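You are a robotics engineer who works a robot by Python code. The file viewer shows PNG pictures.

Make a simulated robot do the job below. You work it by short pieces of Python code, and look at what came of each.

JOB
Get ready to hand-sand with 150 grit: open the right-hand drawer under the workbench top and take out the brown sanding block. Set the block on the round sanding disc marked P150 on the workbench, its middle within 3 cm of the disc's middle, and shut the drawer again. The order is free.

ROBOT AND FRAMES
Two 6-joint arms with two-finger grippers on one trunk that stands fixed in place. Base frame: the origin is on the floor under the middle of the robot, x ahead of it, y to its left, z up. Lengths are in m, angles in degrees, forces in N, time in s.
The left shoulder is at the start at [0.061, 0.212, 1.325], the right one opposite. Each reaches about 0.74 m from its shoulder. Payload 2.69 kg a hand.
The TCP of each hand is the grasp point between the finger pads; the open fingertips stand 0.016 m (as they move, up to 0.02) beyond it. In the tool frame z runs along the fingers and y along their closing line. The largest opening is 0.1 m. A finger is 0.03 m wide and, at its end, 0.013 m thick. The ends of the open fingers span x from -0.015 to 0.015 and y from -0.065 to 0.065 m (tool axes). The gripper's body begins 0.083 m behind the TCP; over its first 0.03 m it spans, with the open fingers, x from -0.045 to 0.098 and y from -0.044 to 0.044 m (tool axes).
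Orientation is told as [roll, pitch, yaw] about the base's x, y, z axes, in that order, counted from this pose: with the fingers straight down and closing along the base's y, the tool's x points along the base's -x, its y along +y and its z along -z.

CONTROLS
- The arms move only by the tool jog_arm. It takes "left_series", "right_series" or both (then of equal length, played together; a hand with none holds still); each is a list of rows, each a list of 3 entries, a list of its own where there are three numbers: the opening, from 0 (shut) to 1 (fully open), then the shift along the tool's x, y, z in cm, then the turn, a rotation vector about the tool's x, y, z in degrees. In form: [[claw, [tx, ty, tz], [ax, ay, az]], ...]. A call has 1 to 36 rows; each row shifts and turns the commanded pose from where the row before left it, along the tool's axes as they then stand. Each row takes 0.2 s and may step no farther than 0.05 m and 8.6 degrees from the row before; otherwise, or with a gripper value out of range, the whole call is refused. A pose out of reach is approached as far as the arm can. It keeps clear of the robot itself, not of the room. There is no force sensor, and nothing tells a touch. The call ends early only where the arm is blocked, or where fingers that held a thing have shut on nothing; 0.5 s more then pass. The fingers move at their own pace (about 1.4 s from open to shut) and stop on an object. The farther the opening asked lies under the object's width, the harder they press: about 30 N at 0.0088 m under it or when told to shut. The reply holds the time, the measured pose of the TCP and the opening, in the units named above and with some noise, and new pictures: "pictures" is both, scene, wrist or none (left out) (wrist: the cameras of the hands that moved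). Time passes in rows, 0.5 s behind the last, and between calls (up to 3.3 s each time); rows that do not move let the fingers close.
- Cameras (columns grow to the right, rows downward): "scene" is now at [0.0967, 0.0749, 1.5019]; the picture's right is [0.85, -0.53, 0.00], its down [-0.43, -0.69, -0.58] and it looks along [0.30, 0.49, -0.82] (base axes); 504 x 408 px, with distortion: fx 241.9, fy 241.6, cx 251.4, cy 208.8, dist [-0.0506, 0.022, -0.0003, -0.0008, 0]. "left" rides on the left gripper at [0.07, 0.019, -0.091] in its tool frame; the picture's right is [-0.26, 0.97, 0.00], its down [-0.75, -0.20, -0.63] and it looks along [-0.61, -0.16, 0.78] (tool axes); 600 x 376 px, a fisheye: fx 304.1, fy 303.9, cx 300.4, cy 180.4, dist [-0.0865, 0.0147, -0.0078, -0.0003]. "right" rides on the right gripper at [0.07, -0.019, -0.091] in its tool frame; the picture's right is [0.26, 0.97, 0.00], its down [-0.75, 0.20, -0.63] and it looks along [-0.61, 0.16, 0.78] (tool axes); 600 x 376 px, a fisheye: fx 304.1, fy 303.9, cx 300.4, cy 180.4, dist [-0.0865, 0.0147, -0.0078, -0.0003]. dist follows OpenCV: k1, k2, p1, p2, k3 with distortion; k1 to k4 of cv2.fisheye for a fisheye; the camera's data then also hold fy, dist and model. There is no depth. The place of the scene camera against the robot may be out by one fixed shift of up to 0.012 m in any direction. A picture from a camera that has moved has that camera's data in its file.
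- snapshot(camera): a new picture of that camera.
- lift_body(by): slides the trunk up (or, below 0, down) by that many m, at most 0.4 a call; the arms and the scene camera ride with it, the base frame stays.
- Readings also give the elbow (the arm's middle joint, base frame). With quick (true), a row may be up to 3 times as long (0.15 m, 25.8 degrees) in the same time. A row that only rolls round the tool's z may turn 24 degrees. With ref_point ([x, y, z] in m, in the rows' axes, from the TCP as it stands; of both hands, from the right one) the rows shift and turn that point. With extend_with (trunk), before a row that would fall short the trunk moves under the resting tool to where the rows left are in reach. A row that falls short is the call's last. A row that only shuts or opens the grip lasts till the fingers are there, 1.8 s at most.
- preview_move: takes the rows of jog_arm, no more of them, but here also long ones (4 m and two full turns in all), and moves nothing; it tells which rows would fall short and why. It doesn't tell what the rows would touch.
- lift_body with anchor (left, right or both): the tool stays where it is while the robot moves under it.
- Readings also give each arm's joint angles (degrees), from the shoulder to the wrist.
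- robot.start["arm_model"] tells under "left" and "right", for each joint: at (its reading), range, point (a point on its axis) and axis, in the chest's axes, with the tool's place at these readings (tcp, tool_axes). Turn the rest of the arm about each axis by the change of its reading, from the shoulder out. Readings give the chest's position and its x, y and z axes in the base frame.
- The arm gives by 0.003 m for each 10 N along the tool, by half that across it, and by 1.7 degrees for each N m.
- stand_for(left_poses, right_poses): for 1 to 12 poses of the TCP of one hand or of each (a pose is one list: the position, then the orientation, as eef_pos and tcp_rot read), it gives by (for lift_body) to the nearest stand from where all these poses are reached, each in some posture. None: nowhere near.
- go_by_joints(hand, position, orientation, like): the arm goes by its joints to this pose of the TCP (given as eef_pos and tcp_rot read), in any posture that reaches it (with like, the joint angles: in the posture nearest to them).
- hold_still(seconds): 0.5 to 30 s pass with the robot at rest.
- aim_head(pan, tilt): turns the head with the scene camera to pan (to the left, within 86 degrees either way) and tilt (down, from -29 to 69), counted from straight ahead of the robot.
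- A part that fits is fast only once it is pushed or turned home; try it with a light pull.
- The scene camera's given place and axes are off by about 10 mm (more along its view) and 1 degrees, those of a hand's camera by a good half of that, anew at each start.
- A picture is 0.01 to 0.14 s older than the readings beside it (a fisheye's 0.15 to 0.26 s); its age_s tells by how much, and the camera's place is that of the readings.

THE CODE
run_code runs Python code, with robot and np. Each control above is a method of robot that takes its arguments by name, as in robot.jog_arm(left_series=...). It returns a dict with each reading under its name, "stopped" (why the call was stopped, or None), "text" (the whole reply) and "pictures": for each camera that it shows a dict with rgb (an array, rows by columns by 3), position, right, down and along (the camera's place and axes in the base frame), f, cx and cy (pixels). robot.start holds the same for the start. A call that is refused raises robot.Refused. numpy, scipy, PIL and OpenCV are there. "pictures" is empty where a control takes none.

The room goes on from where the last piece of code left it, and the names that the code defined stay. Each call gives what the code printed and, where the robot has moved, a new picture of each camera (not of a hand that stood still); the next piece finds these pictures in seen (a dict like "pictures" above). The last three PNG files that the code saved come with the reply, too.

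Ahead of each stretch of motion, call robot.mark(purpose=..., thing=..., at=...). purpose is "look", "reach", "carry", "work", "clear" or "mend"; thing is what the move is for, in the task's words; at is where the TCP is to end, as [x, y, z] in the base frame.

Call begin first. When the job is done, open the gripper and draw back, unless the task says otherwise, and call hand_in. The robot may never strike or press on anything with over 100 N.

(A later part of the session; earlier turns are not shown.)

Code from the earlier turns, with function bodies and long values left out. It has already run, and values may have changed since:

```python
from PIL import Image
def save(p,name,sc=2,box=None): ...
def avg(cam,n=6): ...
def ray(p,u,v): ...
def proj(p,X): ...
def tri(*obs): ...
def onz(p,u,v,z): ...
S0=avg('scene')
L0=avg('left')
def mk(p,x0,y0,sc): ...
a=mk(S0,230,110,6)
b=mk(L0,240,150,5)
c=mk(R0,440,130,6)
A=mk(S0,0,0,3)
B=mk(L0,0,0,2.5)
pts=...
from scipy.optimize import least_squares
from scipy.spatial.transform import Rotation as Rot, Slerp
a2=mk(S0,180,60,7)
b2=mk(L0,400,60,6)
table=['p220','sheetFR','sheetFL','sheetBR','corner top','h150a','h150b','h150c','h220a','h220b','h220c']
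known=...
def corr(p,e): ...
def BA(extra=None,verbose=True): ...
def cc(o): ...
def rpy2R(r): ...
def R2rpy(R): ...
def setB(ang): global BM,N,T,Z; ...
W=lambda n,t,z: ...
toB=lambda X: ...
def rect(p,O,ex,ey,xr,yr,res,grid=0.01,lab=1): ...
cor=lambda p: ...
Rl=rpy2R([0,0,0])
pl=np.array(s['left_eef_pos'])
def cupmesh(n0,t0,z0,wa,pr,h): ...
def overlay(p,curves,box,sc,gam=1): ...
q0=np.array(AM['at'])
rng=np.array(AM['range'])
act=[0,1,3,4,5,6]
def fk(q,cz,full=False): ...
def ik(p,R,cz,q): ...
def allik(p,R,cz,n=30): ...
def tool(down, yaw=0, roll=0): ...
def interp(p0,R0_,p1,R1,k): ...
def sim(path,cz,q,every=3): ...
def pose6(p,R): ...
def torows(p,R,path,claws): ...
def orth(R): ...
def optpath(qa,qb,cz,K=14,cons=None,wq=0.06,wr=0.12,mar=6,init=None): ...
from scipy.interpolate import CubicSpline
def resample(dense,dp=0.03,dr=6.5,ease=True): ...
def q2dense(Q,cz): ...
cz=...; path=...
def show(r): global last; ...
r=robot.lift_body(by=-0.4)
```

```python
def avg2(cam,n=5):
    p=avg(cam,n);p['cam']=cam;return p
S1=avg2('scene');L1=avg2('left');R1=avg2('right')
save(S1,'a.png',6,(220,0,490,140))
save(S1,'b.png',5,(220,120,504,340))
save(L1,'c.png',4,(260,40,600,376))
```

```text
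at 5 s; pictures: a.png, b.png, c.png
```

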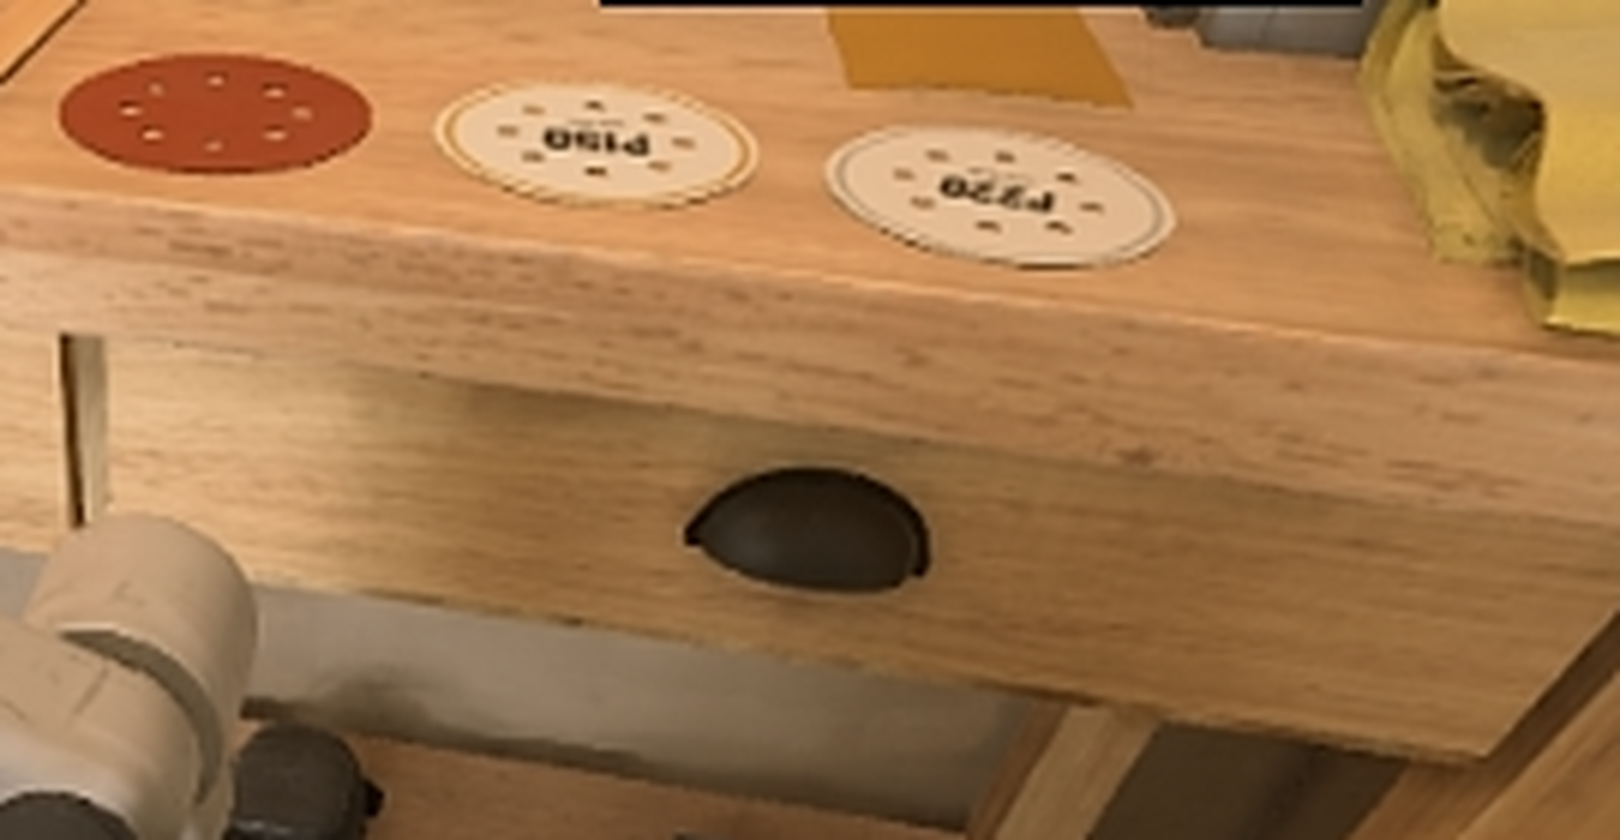

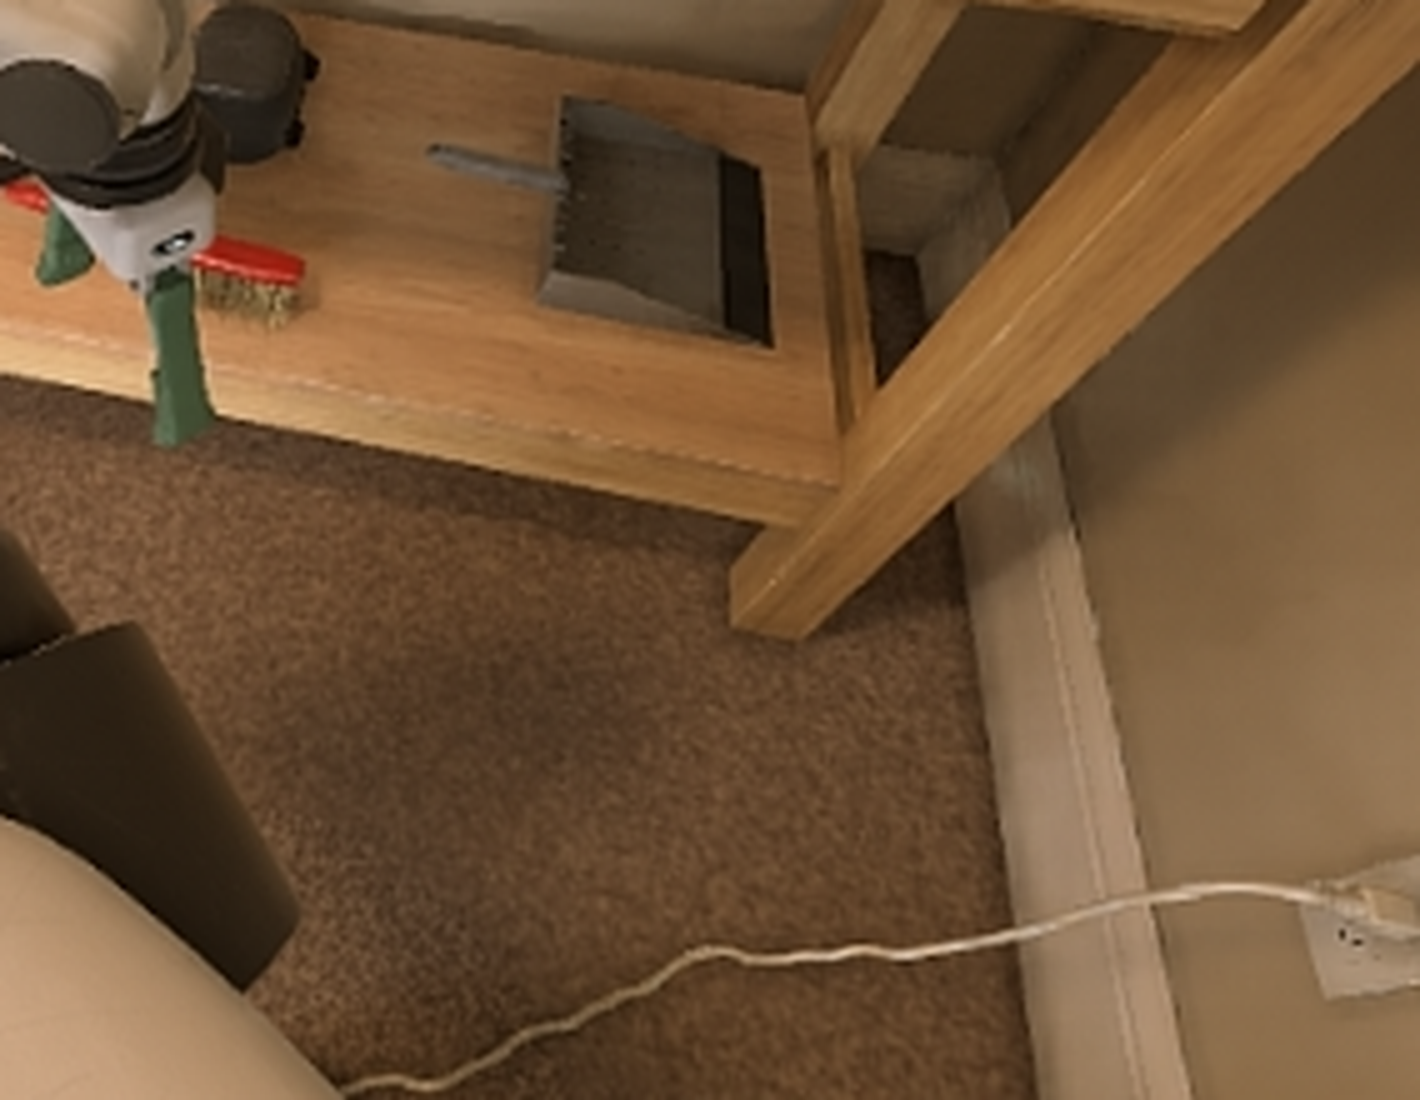

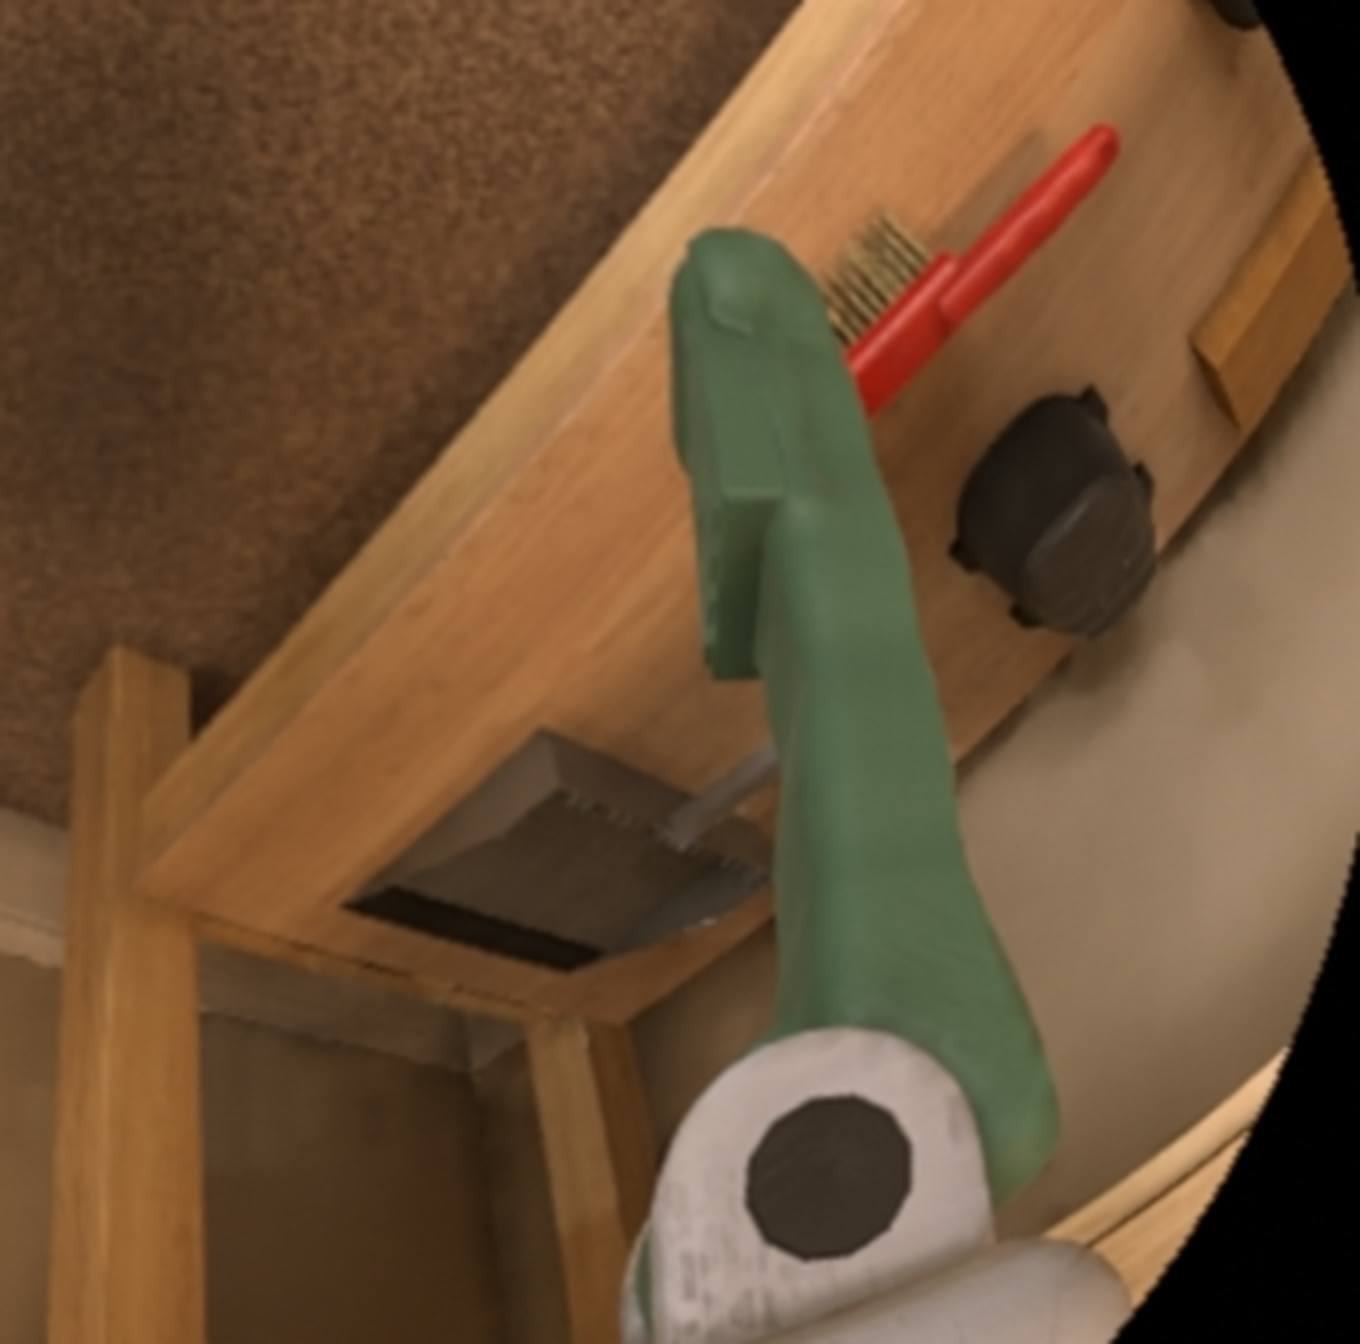

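```python
d1=mk(S1,220,0,6);d2=mk(S1,220,120,5);e1=mk(L1,260,40,4)
def add(n,*o): pts[n]=tuple(pts.get(n,()))+tuple(o)
add('sheetFR',d1(1135,108));add('sheetFL',d1(851,86));add('h150a',d1(596,171));add('h150b',d1(659,165));add('h150c',d1(683,143))
add('h220a',d1(989,226));add('h220b',d1(923,203));add('h220c',d1(1005,157));add('drawer BR',d1(1486,762))
pts['cupL']=(a(456,452),b(752,270),d1(685,543));pts['cupR']=(c(699,447),d1(927,577))
add('pan corner',d2(774,348),e1(341,906));add('pan tip',d2(427,150));add('leg foot',d2(802,640));add('brush tip',e1(1113,130))
add('leg foot2',d2(730,626),e1(117,646),B(729,346),A(1026,815))
add('pan c2',d2(539,302),e1(544,729),a(481,686))
add('pan c3',d2(761,169),e1(571,971))
add('p150',a2(799,636),d1(596,137));table.append('p150')
for i,(o1,o2) in enumerate([((214,146),(667,631)),((152,135),(744,560)),((129,109),(814,559)),((156,89),(835,622)),((217,80),(800,710)),((275,92),(732,773)),((302,113),(661,781)),((275,135),(632,724))]):
    add('red%d'%i,d1(*o1),b2(*o2));table.append('red%d'%i)
del pts['drawer BL']
# nominal camera in tool frame
rs=[robot.snapshot(camera='left') for i in range(3)]
print(rs[0].keys())
LT=dict(L1);Rt=rpy2R([-0.07,0.07,0]);pt=np.array([0.2705,0.4137,0.641])
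print(Rt.T@(L1['position']-pt),[Rt.T@L1[k] for k in ('right','down','along')])
LT['position']=np.array([0.0702,0.0188,-0.0908])
for k in ('right','down','along'): LT[k]=Rt.T@L1[k]
def mir(p,sx,sy):
    q=dict(p)
    for k in ('position','right','down','along'): q[k]=p[k]*[sx,sy,1]
    return q
def tri2(*obs):
    A_=np.zeros((3,3));b_=np.zeros(3)
    for p,u,v in obs:
        d=ray(p,u,v);M=np.eye(3)-np.outer(d,d);A_+=M;b_+=M@p['position']
    X=np.linalg.solve(A_,b_)
    return X,np.concatenate([proj(p,X)[0]-[u,v] for p,u,v in obs])
def sym(P,E,pr=False):
    q=corr(LT,E['left'])
    X1,r1=tri2((q,*e1(724,492)[1:]),(mir(q,-1,1),*e1(715,678)[1:]),(mir(q,1,-1),*B(463,541)[1:]),(mir(q,-1,-1),*B(526,628)[1:]))
    X2,r2=tri2((q,*e1(829,1178)[1:]),(mir(q,1,-1),*B(436,902)[1:]))
    if pr: print(X1,r1,X2,r2)
    return [r1/1.0,r2/1.0,[(P['cupL'][2]-P['cupR'][2])/0.001]]
E,zt,P=BA(sym);sym(P,E,True)
for k in ('cupL','cupR','drawer BR','p150','corner top','corner bot'): print(k,toB(P[k]))
for o in [a(200,333),a(700,422),a(1360,543),A(490,446),b2(920,20),b2(500,580),b2(0,1062),d1(0,187),d1(800,275),d1(1500,352)]:
    print(toB(onz(*cc(o),zt)))
```

```text
dict_keys(['stopped', 'text', 'taken', 'pictures'])
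[ 0.0708  0.0189 -0.0918] [array([-0.2584,  0.9661, -0.0005]), array([-0.7489, -0.2006, -0.6316]), array([-0.6102, -0.1629,  0.7753])]
p220 [0.6735 0.4592 0.8779] [0.  0.1 0.  0.3 0.3 0. ]
sheetFR [0.7941 0.492  0.8782] [-0.   0.1 -0.3  0.1 -0.2 -0.1 -0.3 -0.6]
sheetFL [0.7063 0.565  0.8783] [-0.2 -0.5 -0.3  0.3  0.1  0.1 -0.3  0.1]
sheetBR [0.8796 0.5939 0.8786] [-0.4  0.4  0.1  0.5]
clothFL [0.74   0.2898 0.8812] [-0.1 -0.2 -0.1 -0.1 -0.   0. ]
corner top [0.8893 0.1166 0.8784] [-0.2  0.4  0.1  0.7]
corner bot [0.8891 0.115  0.8319] [ 0.1 -0.3 -0.1 -0.2]
drawer BR [0.851  0.2343 0.7064] [ 0.  -0.2  0.2 -1.  -0.2 -0.9  0.9 -1.3]
cupL [0.5936 0.4905 0.7497] [-0.   0.7  0.1  0.   0.1 -0.3]
cupR [0.6645 0.4159 0.7499] [-0.   0.2 -0.1  0.2]
leg foot [0.8976 0.1729 0.0007] [-0.8  0.4 -0.   1.8 -0.3 -0.1 -0.6 -0.1]
brush tip [0.3937 0.8425 0.3097] [-0.1 -0.9 -0.1 -0.3 -0.1 -0.1 -0.1  0.2]
pan tip [0.7678 0.6887 0.2978] [ 0.2 -0.2  0.2 -0.4  0.3  0.   0.8  0.4]
pan corner [0.921  0.3691 0.2447] [ 0.4  0.4 -0.1  0.2 -0.4 -0.4  0.  -0.1]
ferrule [0.7116 0.7796 0.8859] [0.2 0.3 0.2 0. ]
spongeTFR [0.6566 0.78   0.9051] [-0.1 -0.1 -0.1 -0. ]
spongeTBR [0.7054 0.8172 0.9077] [-0.2 -0.2 -0.2 -0. ]
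h150a [0.5529 0.5477 0.8791] [0.  0.3 0.2 0.1 0.  0.2]
h150b [0.5774 0.5392 0.8794] [ 0.2  0.2  0.2 -0.2  0.2  0.2]
h150c [0.6009 0.5519 0.8791] [ 0.3  0.2  0.2 -0.1  0.   0.1]
h220a [0.6463 0.4403 0.879 ] [ 0.3  0.1  0.1 -0.  -0.1  0.1]
h220b [0.6406 0.4663 0.879 ] [ 0.3  0.2  0.1 -0.1 -0.   0.1]
h220c [0.7013 0.4798 0.8791] [ 0.2  0.   0.1 -0.1 -0.   0.1]
plug [ 0.7943 -0.1676  0.3489] [-0.2  0.5  0.1  0.3]
leg foot2 [0.849  0.219  0.0056] [ 0.7 -0.2 -0.1 -0.1  0.2 -0.1 -0.5  0.2]
pan c2 [0.7704 0.519  0.2466] [-0.1  0.1 -0.1 -0.  -0.  -0.4]
pan c3 [1.0961 0.5404 0.24  ] [-0.  -0.5 -0.2 -0.2]
p150 [0.5752 0.574  0.8789] [ 0.2 -0.1 -0.1  0.1]
red0 [0.4434 0.6439 0.8785] [-0.1 -0.2 -0.1 -0. ]
red1 [0.4285 0.6651 0.8786] [ 0.  -0.1 -0.  -0. ]
red2 [0.4332 0.6906 0.8789] [ 0.1  0.1  0.1 -0. ]
red3 [0.4544 0.7049 0.8787] [ 0.1 -0.   0.  -0.1]
red4 [0.4803 0.6999 0.8788] [-0.   0.1  0.   0. ]
red5 [0.4953 0.6795 0.8784] [-0.1 -0.2 -0.1 -0. ]
red6 [0.4905 0.6536 0.8786] [-0.2  0.  -0.1  0.1]
red7 [0.4684 0.6387 0.8788] [0.  0.1 0.  0. ]
known [ 0.5758 -0.2714]
known [ 0.3733 -0.1745]
known [-0.658  -1.5126]
scene [-13.3727  -3.3284   8.2963] [-1.6635  0.0174 -0.3343]
left [-4.4869  0.7785  4.6642] [-0.1295  0.2473 -0.0377]
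right [-4.2504 -0.5505 -0.1745] [0.0989 0.1032 0.1647]
zt 0.8787043880420943
[ 0.01    0.0423 -0.0204] [ 0.4865  1.1314 -0.3723  0.0234 -0.4438 -0.8301  0.0197 -0.0829] [ 0.0113  0.0315 -0.0726] [-0.1248 -0.8125 -0.0011  0.7015]
cupL [ 0.7668 -0.0702  0.7497]
cupR [ 0.7645 -0.1731  0.7499]
drawer BR [ 0.769  -0.4334  0.7064]
p150 [0.8126 0.002  0.8789]
corner top [ 0.7132 -0.5439  0.8784]
corner bot [ 0.7119 -0.5449  0.8319]
[0.7126 0.0975 0.8787]
[ 0.7139 -0.1896  0.8787]
[ 0.7148 -0.5446  0.8787]
[0.7091 0.4751 0.8787]
[0.7127 0.287  0.8787]
[0.7144 0.1255 0.8787]
[ 0.712  -0.0312  0.8787]
[0.7099 0.2117 0.8787]
[ 0.71   -0.0761  0.8787]
[ 0.7124 -0.3001  0.8787]
at 5 s; pictures: none, as the robot has not moved
```

```python
cz=0.9238
cmd=[np.array([0.2705,0.4137,0.641]),rpy2R([-0.05,0.05,0])]
def go(path,claws,**kw):
    global cmd
    rows=torows(cmd[0],cmd[1],path,claws)
    r=robot.jog_arm(left_series=rows,**kw);show(r)
    cmd=[path[-1][0].copy(),path[-1][1].copy()]
    print('pos err (bench, mm)',toB(np.array(r['left_eef_pos'])-cmd[0])*1000,'rot err',np.degrees(Rot.from_matrix(cmd[1].T@rpy2R(r['left_tcp_rot'])).as_rotvec()))
    return r
def prev(path,claws=1):
    r=robot.preview_move(left_series=torows(cmd[0],cmd[1],path,claws));print(len(path),r['text']);return r
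Rg=tool(-30,-3,90);pg=W(0.7387,-0.120,0.758);pre=pg-0.07*Rg[:,2]
qp,e=ik(pre,Rg,cz,[22,17,0,53,-120,-58,40])
Q=optpath(q0,qp,cz,cons=lambda p,R,J,u:[5*max(0,toB(p)[0]-0.675)])
dense=q2dense(Q,cz);dense[0]=tuple(cmd);dense[-1]=(pre,Rg)
path=resample(dense,0.03,7)
r=prev(path);print(r)
print([toB(p).round(3) for p,R in path][::3])
```

```text
22 every row is in reach
{'stopped': None, 'text': 'every row is in reach', 'every row is in reach': '', 'pictures': {}}
[array([0.489, 0.1  , 0.642]), array([0.533, 0.074, 0.645]), array([0.571, 0.047, 0.654]), array([0.603, 0.015, 0.667]), array([ 0.628, -0.019,  0.682]), array([ 0.649, -0.056,  0.698]), array([ 0.667, -0.093,  0.713]), array([ 0.678, -0.117,  0.723])]
at 5 s; pictures: scene
```

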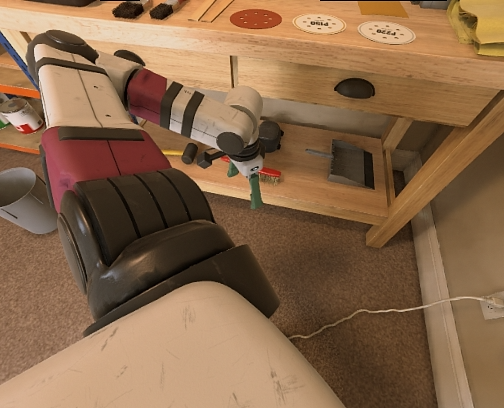

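```python
robot.mark(purpose='reach',thing='right-hand drawer',at=[float(x) for x in pg])
r=go(path,np.interp(np.arange(len(path)),[0,15],[0.96,0.30]))
S2=avg2('scene');L2=avg2('left')
save(L2,'a.png',2.5);save(S2,'b.png',6,(260,40,460,180))
```

```text
t 10.0 stopped None B [ 0.6765 -0.1169  0.7215] rot [120.2, -0.2, -48.2] gap 0.0295 q [20.0, 17.6, 0.0, 53.0, -124.5, -58.2, 48.0] chest [-0.0002, -0.0002, 0.9238]
pos err (bench, mm) [-1.6842 -0.101  -1.5   ] rot err [-0.2     0.1003 -0.173 ]
at 10 s; pictures: scene, left, a.png, b.png
```

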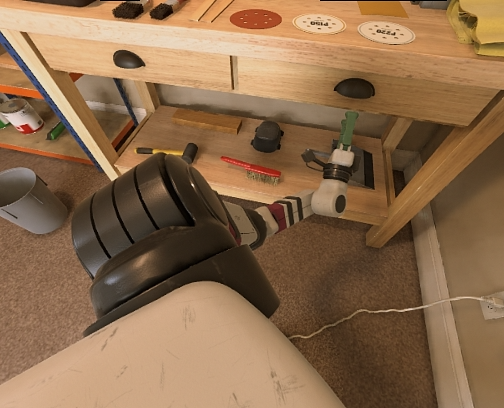

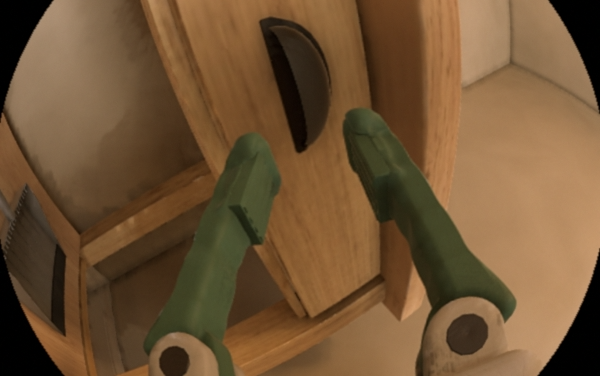

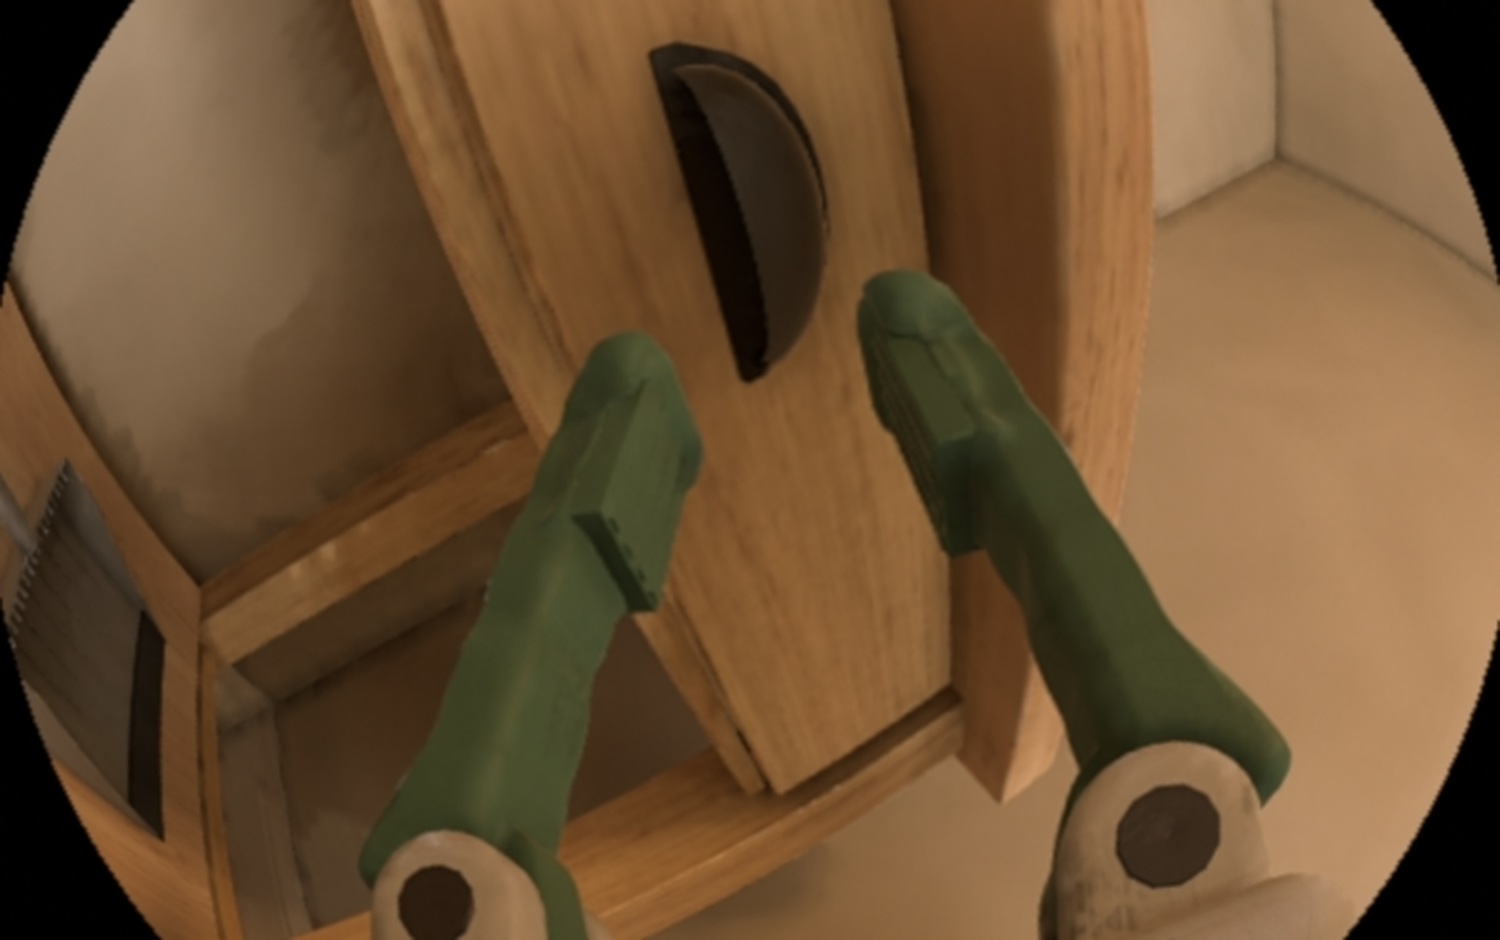

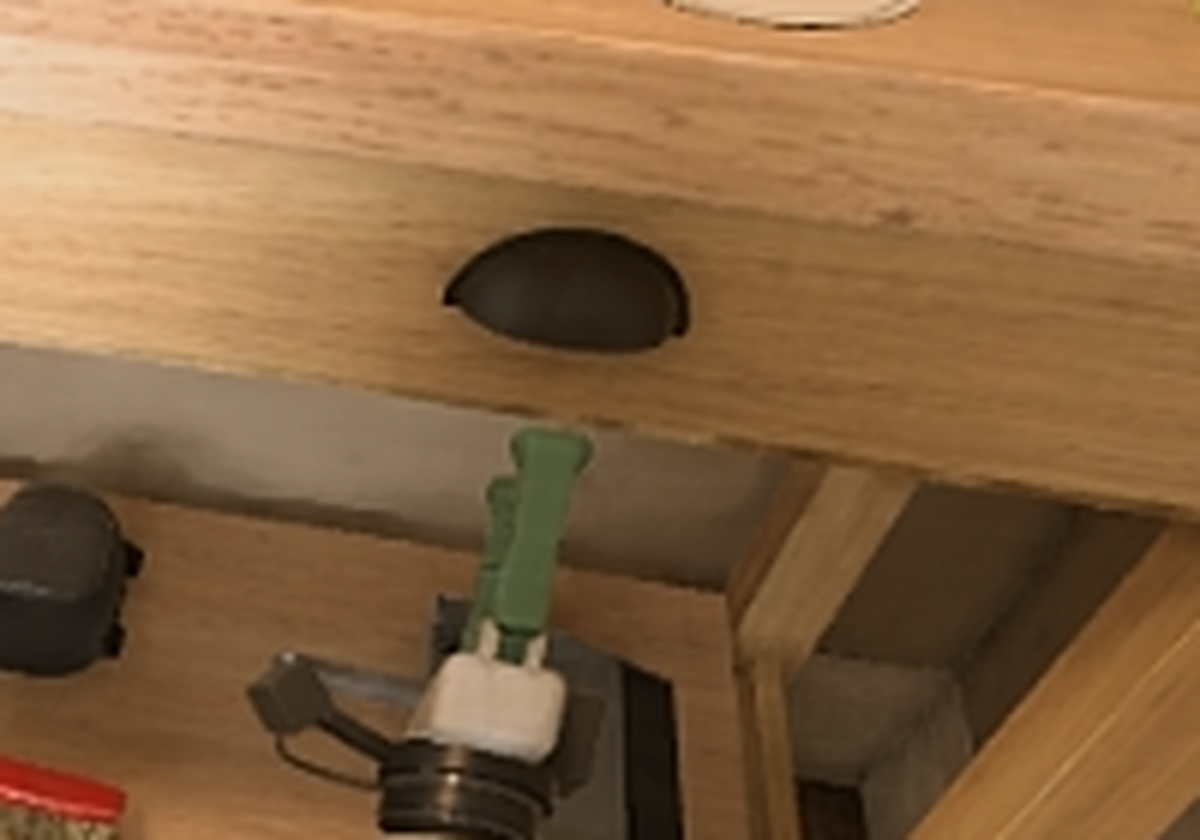

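```python
f2=mk(L2,0,0,2.5);g2=mk(S2,260,40,6)
add('cupL',f2(649,54));add('cupR',f2(746,383));add('drawer BR',f2(780,795));add('corner bot',f2(1002,804));add('pan corner',f2(163,843));add('pan c3',f2(165,640))
p2=np.array(r['left_eef_pos']);R2_=rpy2R(r['left_tcp_rot'])
E,zt,P=BA(sym);sym(P,E,True)
for k in ('cupL','cupR','drawer BR','p150','corner top','corner bot'): print(k,toB(P[k]))
cB=(toB(P['cupL'])+toB(P['cupR']))/2
cm=cupmesh(cB[0],cB[1],cB[2],0.046,0.026,0.032)
ims=[]
for p in (S0,L0,S2):
    u,v=proj(cor(p),W(0.76,-0.121,0.76))[0].astype(int)
    ims.append(overlay(cor(p),cm[::3],(u-28,v-28,u+28,v+28),9,.7))
Image.fromarray(np.hstack(ims)).save('b.png')
tips=[np.array([p2+R2_@[x,y,0.013] for x in (-.015,.015)]) for y in (-.021,.021)]
Image.fromarray(np.hstack([overlay(cor(L2),cm[::2],(230,0,370,170),6,.55),overlay(cor(S2),tips,(320,70,380,155),12)])).save('a.png')
Image.fromarray(rect(cor(LT)|{'rgb':L2['rgb']},np.array([0.011,0,0]),np.array([0,1.,0]),np.array([0,0,1.]),(-.06,.06),(-.08,.03),0.00012)).save('c.png')
```

```text
p220 [0.6695 0.4617 0.8801] [-0.  -0.1 -0.   0.3  0.3 -0. ]
sheetFR [0.7904 0.4952 0.8804] [-0.1 -0.1 -0.4  0.2 -0.2 -0.1 -0.4 -0.5]
sheetFL [0.7019 0.568  0.8805] [-0.3 -0.6 -0.3  0.4  0.1  0.  -0.3  0.1]
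sheetBR [0.8754 0.5973 0.8809] [-0.4  0.4  0.   0.5]
clothFL [0.7374 0.2923 0.8834] [-0.  -0.4 -0.2 -0.2 -0.   0.1]
corner top [0.8877 0.1194 0.8807] [-0.2  0.2  0.   0.5]
corner bot [0.8903 0.1153 0.8303] [ 0.5  0.3 -0.5 -1.2 -0.1 -1.2]
drawer BR [0.8488 0.2364 0.7072] [ 0.1  0.   0.  -1.4 -0.4 -1.1  0.7 -0.8  0.1 -0.5]
cupL [0.5893 0.4907 0.7525] [ 0.3  0.8 -0.8  0.6  0.7 -0.3 -0.3 -0.4]
cupR [0.6603 0.4185 0.7524] [ 0.3  0.3 -0.2  0.  -0.   0.1]
leg foot [0.8954 0.1753 0.0022] [-0.9  0.5  0.1  1.8 -0.3 -0.  -0.6  0. ]
brush tip [0.3866 0.8426 0.3121] [-0.3 -0.8 -0.1 -0.3 -0.1 -0.2 -0.2  0.3]
pan tip [0.7624 0.691  0.3001] [ 0.1 -0.1  0.3 -0.2  0.3  0.   0.8  0.5]
pan corner [0.9198 0.3744 0.2454] [ 0.2  0.2  0.6  0.3 -0.7 -0.7  0.8 -0.3  0.4  1.7]
ferrule [0.7077 0.7844 0.8867] [0.2 0.2 0.2 0. ]
spongeTFR [0.6523 0.7844 0.906 ] [-0.1 -0.2 -0.1 -0. ]
spongeTBR [0.7014 0.8222 0.9085] [-0.2 -0.3 -0.2 -0. ]
h150a [0.548  0.5497 0.8813] [-0.   0.2  0.2  0.1  0.   0.3]
h150b [0.5726 0.5414 0.8816] [ 0.1  0.1  0.2 -0.1  0.2  0.3]
h150c [0.596  0.5542 0.8814] [ 0.2  0.1  0.1 -0.   0.   0.2]
h220a [0.6423 0.4427 0.8812] [ 0.2 -0.1 -0.  -0.1 -0.1  0.1]
h220b [0.6365 0.4687 0.8813] [ 0.2  0.1  0.1 -0.1 -0.   0.1]
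h220c [0.6973 0.4825 0.8813] [ 0.2 -0.1  0.  -0.  -0.1  0.2]
plug [ 0.7943 -0.1663  0.3488] [-0.2  0.6  0.1  0.4]
leg foot2 [0.8459 0.2213 0.0084] [ 0.7 -0.1 -0.1 -0.   0.3 -0.1 -0.5  0.3]
pan c2 [0.7674 0.5221 0.2474] [-0.1  0.1 -0.1 -0.  -0.1 -0.4]
pan c3 [1.0989 0.5479 0.2419] [ 0.2 -1.2  0.5  0.5 -1.1  1.1]
p150 [0.57   0.5759 0.8813] [ 0.2 -0.2 -0.1  0.2]
red0 [0.4375 0.6454 0.8807] [-0.1 -0.2 -0.1  0. ]
red1 [0.4224 0.6665 0.8808] [ 0.  -0.1 -0.  -0. ]
red2 [0.4269 0.692  0.8811] [0.  0.1 0.1 0. ]
red3 [0.448  0.7064 0.881 ] [ 0.  0.  0. -0.]
red4 [0.474  0.7016 0.8811] [-0.1  0.1  0.   0.1]
red5 [0.4892 0.6812 0.8807] [-0.1 -0.2 -0.1  0. ]
red6 [0.4846 0.6553 0.8808] [-0.3  0.  -0.1  0.2]
red7 [0.4625 0.6404 0.8811] [-0.   0.1  0.   0. ]
known [ 0.9932 -1.4122]
known [ 0.9094 -1.2794]
known [ 1.0258 -1.9291]
scene [-16.7375  -1.5827   4.8316] [-1.5913 -0.0521 -0.5748]
left [-5.235  -1.3777 -0.6342] [-0.1775  0.3592 -0.3379]
right [-5.3433 -0.145  -2.7163] [ 0.0717  0.3394 -0.0382]
zt 0.8809726932059199
[ 0.0107  0.0454 -0.0183] [ 1.0838  1.7954 -0.1549  0.6358 -0.1522 -1.5208  0.1013 -0.5927] [ 0.0123  0.0337 -0.0744] [-0.0428 -0.3543 -0.0021  0.3176]
cupL [ 0.7639 -0.067   0.7525]
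cupR [ 0.7634 -0.1683  0.7524]
drawer BR [ 0.7689 -0.4304  0.7072]
p150 [0.8102 0.007  0.8813]
corner top [ 0.714  -0.5408  0.8807]
corner bot [ 0.7129 -0.5455  0.8303]
at 10 s; pictures: b.png, a.png, c.png
```

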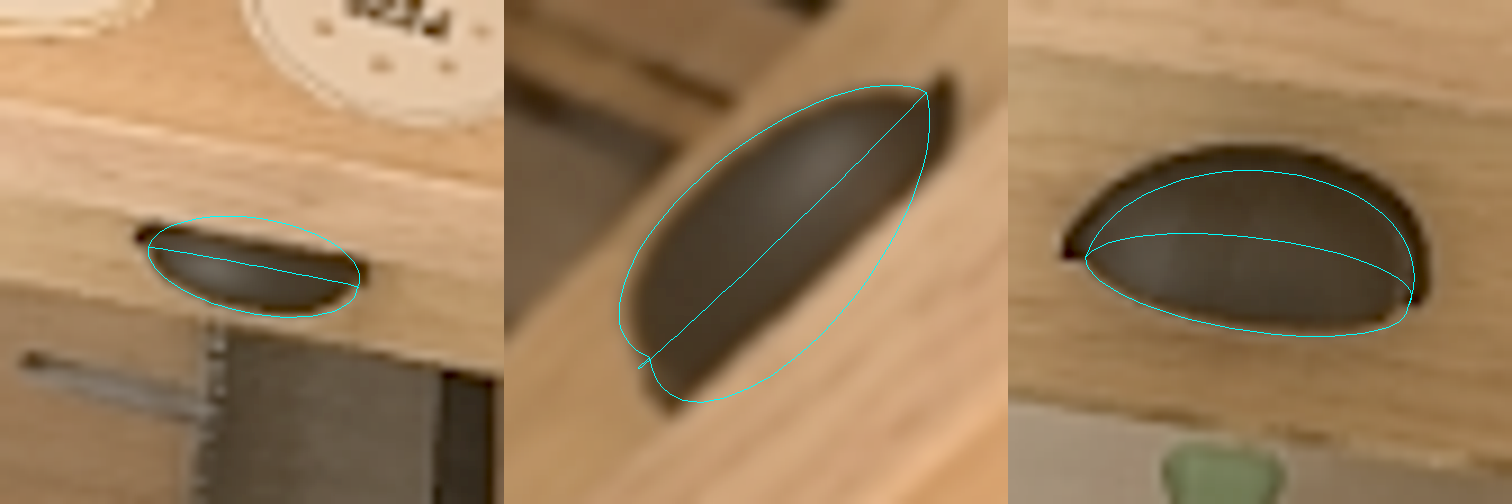

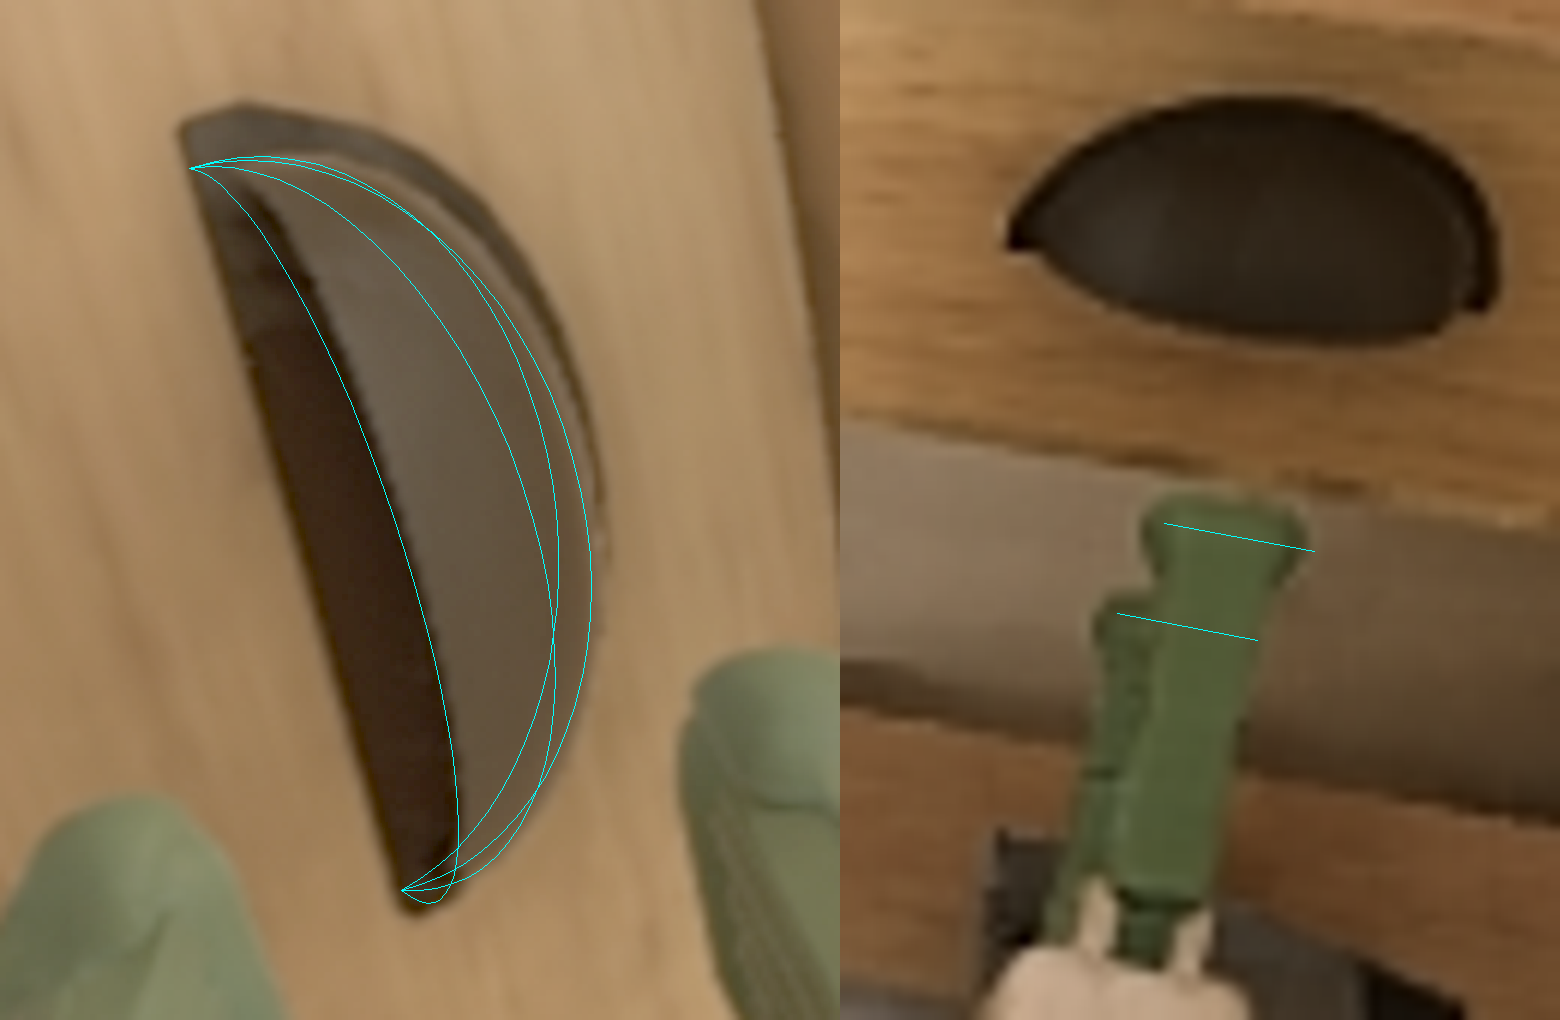

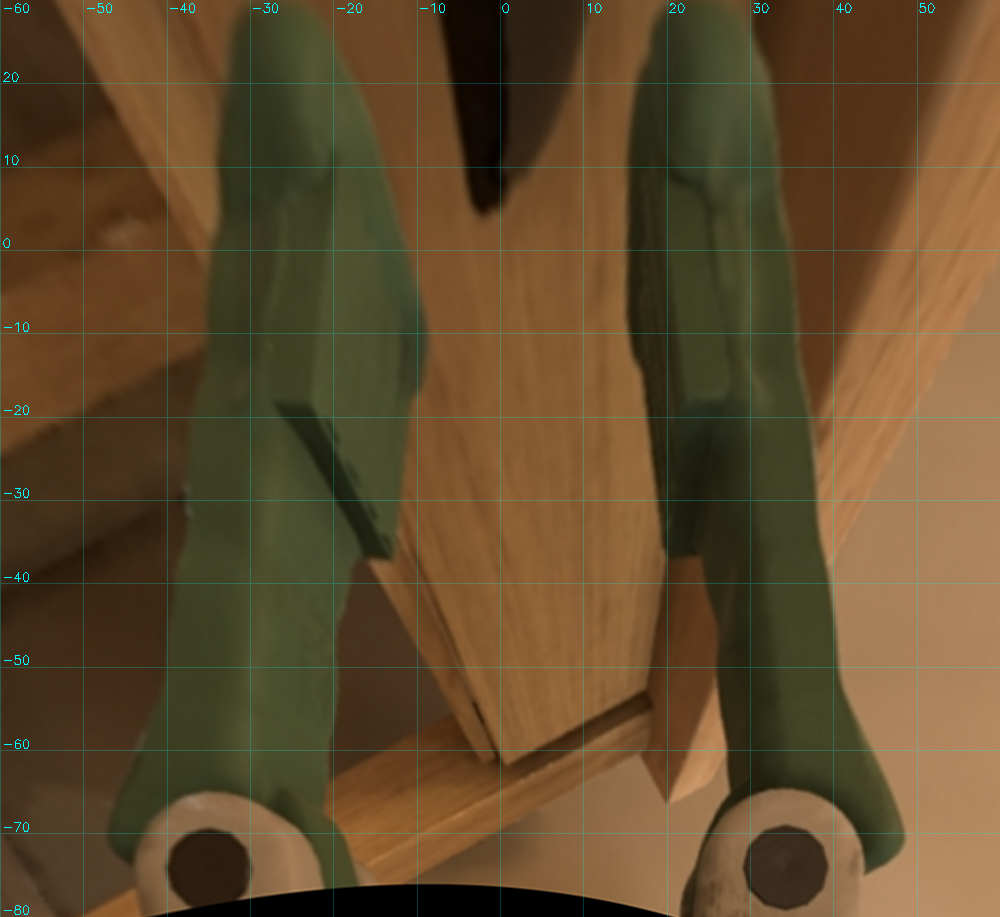

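```python
h2=mk(S2,320,70,12);k2=mk(L2,230,0,6)
pm=cmd[0]+W(-0.001,0,-0.001)
known.append((pm+R2_@[0,0.021,0.013],h2(1225-840,528),0.6))
for k in ('corner bot',): pts.pop(k,None)
E,zt,P=BA(sym);sym(P,E,True)
for k in ('cupL','cupR','drawer BR','p150','corner top'): print(k,toB(P[k]))
rimobs=[k2(*o) for o in [(290,235),(330,330),(370,430),(405,540),(440,680),(460,800)]]+[h2(u-840,v) for u,v in [(1042,250),(1100,297),(1200,331),(1300,345),(1400,343),(1450,322)]]+[a(*o) for o in [(470,475),(505,495),(550,502),(590,497)]]+[b(*o) for o in [(720,280),(680,285),(630,313),(590,358),(574,400)]]
rimobs=[cc(o) for o in rimobs]
def rim(x):
    az=np.radians(np.arange(0,180.1,.25));return np.c_[x[0]-x[4]*np.sin(az),x[1]+x[3]*np.cos(az),x[2]+x[5]*np.sin(az)]@BM.T
def fr(x):
    Rm=rim(x);out=[]
    for p,u,v in rimobs:
        uv=proj(p,Rm);i=np.clip(np.argmin(np.linalg.norm(uv-[u,v],axis=1)),1,len(uv)-2);tg=uv[i+1]-uv[i-1];tg/=np.linalg.norm(tg)
        out.append((uv[i]-[u,v])@[tg[1],-tg[0]])
    return np.r_[out,(x[0]-toB(P['cupL'])[0])/0.002,x[5]/0.004]
sol=least_squares(fr,[.764,-.119,.753,.045,.025,0],x_scale=.001,diff_step=None);print(sol.x,sol.fun.round(1))
```

```text
p220 [0.6717 0.4616 0.8804] [-0.  -0.1 -0.   0.3  0.3  0. ]
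sheetFR [0.7929 0.495  0.8808] [-0.  -0.1 -0.4  0.1 -0.2 -0.  -0.4 -0.5]
sheetFL [0.7043 0.568  0.8808] [-0.3 -0.6 -0.4  0.3  0.1  0.1 -0.3  0.2]
sheetBR [0.8782 0.5976 0.8812] [-0.4  0.4 -0.   0.4]
clothFL [0.7395 0.2919 0.8837] [-0.  -0.4 -0.2 -0.3  0.   0.1]
corner top [0.8897 0.1189 0.881 ] [-0.1  0.2  0.   0.4]
drawer BR [0.8507 0.2355 0.7072] [ 0.1  0.3 -0.3 -1.6 -0.5 -1.3  0.7 -0.6 -0.  -1. ]
cupL [0.5912 0.4904 0.7528] [ 0.3  0.8 -1.   0.6  0.7 -0.4 -0.3 -0.4]
cupR [0.6624 0.4177 0.7527] [ 0.3  0.2 -0.1  0.1 -0.   0.1]
leg foot [0.8987 0.1756 0.0018] [-0.8  0.6  0.1  1.6 -0.3 -0.  -0.5 -0. ]
brush tip [0.3894 0.8439 0.3113] [-0.2 -0.8 -0.  -0.4 -0.1 -0.3 -0.2  0.3]
pan tip [0.7656 0.6916 0.3   ] [ 0.1 -0.1  0.3 -0.3  0.4  0.   0.9  0.5]
pan corner [0.9221 0.3745 0.2459] [ 0.2  0.2  0.6  0.1 -0.7 -0.7  0.8 -0.4  0.6  1.1]
ferrule [0.7094 0.7842 0.8877] [0.2 0.2 0.2 0. ]
spongeTFR [0.6541 0.7843 0.9069] [-0.2 -0.2 -0.2 -0. ]
spongeTBR [0.7031 0.822  0.9095] [-0.3 -0.3 -0.3 -0. ]
h150a [0.5501 0.5497 0.8815] [-0.   0.2  0.1  0.1  0.   0.2]
h150b [0.5747 0.5413 0.8818] [ 0.1  0.   0.2 -0.1  0.2  0.3]
h150c [0.5983 0.5542 0.8816] [ 0.3  0.1  0.1 -0.1 -0.   0.2]
h220a [0.6446 0.4425 0.8814] [ 0.3 -0.1 -0.  -0.1 -0.1  0. ]
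h220b [0.6388 0.4685 0.8815] [ 0.3  0.1  0.  -0.1 -0.1  0. ]
h220c [0.6998 0.4824 0.8816] [ 0.2 -0.1  0.  -0.1 -0.1  0.2]
plug [ 0.7974 -0.1665  0.3473] [-0.3  0.7  0.1  0.4]
leg foot2 [0.8487 0.2215 0.009 ] [ 0.8 -0.2 -0.   0.   0.3 -0.2 -0.5  0.3]
pan c2 [0.7696 0.5221 0.2483] [-0.   0.1 -0.1 -0.  -0.1 -0.3]
pan c3 [1.0995 0.5471 0.2436] [ 0.2 -1.1  0.4  0.4 -0.8  0.8]
p150 [0.5721 0.5757 0.8815] [ 0.2 -0.2 -0.1  0.2]
red0 [0.4393 0.6453 0.8809] [-0.1 -0.2 -0.1  0. ]
red1 [0.4242 0.6664 0.881 ] [ 0.  -0.2 -0.  -0. ]
red2 [0.4287 0.692  0.8814] [0.  0.1 0.1 0. ]
red3 [0.4499 0.7065 0.8813] [ 0.  0.  0. -0.]
red4 [0.476  0.7017 0.8813] [-0.1  0.2  0.   0.1]
red5 [0.4912 0.6813 0.881 ] [-0.1 -0.2 -0.1  0. ]
red6 [0.4865 0.6554 0.8811] [-0.3  0.  -0.1  0.2]
red7 [0.4644 0.6404 0.8813] [-0.   0.1  0.   0. ]
known [ 0.6979 -1.647 ]
known [ 0.5882 -1.5655]
known [ 0.2648 -1.8716]
known [0.4433 0.5128]
scene [-14.9312  -0.7493   4.9241] [-1.4934 -0.0517 -0.601 ]
left [-5.2428 -0.6169  0.2708] [-0.2691  0.4065 -0.2812]
right [-6.3847  0.5037 -1.6896] [-0.0057  0.3315  0.0059]
zt 0.8812211360069093
[ 0.0106  0.0446 -0.0195] [ 1.1202  1.7032 -0.1436  0.5268 -0.1336 -1.4169  0.1898 -0.5253] [ 0.0125  0.0329 -0.0746] [-0.0632 -0.4743 -0.0014  0.4188]
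cupL [ 0.7651 -0.0687  0.7528]
cupR [ 0.7643 -0.1704  0.7527]
drawer BR [ 0.7696 -0.4324  0.7072]
p150 [0.8116 0.0054 0.8815]
corner top [ 0.7151 -0.5425  0.881 ]
[ 0.7649 -0.1172  0.7563  0.0458  0.0258 -0.0031] [-0.3  0.3 -0.   0.   0.1 -0.1 -0.2 -0.  -0.  -0.   0.3  0.2  0.2  0.  -0.3  0.1 -0.3  0.3  0.3 -0.2 -0.3 -0.1 -0.8]
at 10 s; pictures: none, as the robot has not moved
```

```python
def line(*wps,dp=0.03,dr=7,ease=True):
    dense=[tuple(cmd)];a_=tuple(cmd)
    for w in wps:
        dense+=interp(a_[0],a_[1],w[0],w[1],30);a_=w
    return resample(dense,dp,dr,ease)
pg=W(0.7395,-0.1175,0.7642)
path=line((pg-0.03*Rg[:,2],Rg),(pg,Rg),dp=0.012)
cl=[0.3]*(len(path)-3)+[0.26,0.22,0.22]
path+= [path[-1]]*3;cl+=[0,0,0]
robot.mark(purpose='reach',thing='right-hand drawer',at=[float(x) for x in pg])
r=go(path,cl)
S3=avg2('scene',3);L3=avg2('left',3)
Image.fromarray(overlay(L3,[],(100,0,520,376),3,.65)).save('a.png');save(S3,'b.png',8,(300,50,420,150))
```

```text
t 13.3 stopped None B [ 0.7372 -0.1183  0.7612] rot [121.7, 0.9, -47.2] gap 0.0184 q [29.7, 23.9, 0.0, 42.1, -123.4, -56.4, 51.2] chest [0.0002, -0.0005, 0.9238]
pos err (bench, mm) [-2.3481 -0.7721 -3.    ] rot err [-1.6921  0.397   1.2855]
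at 13 s; pictures: scene, left, a.png, b.png
```

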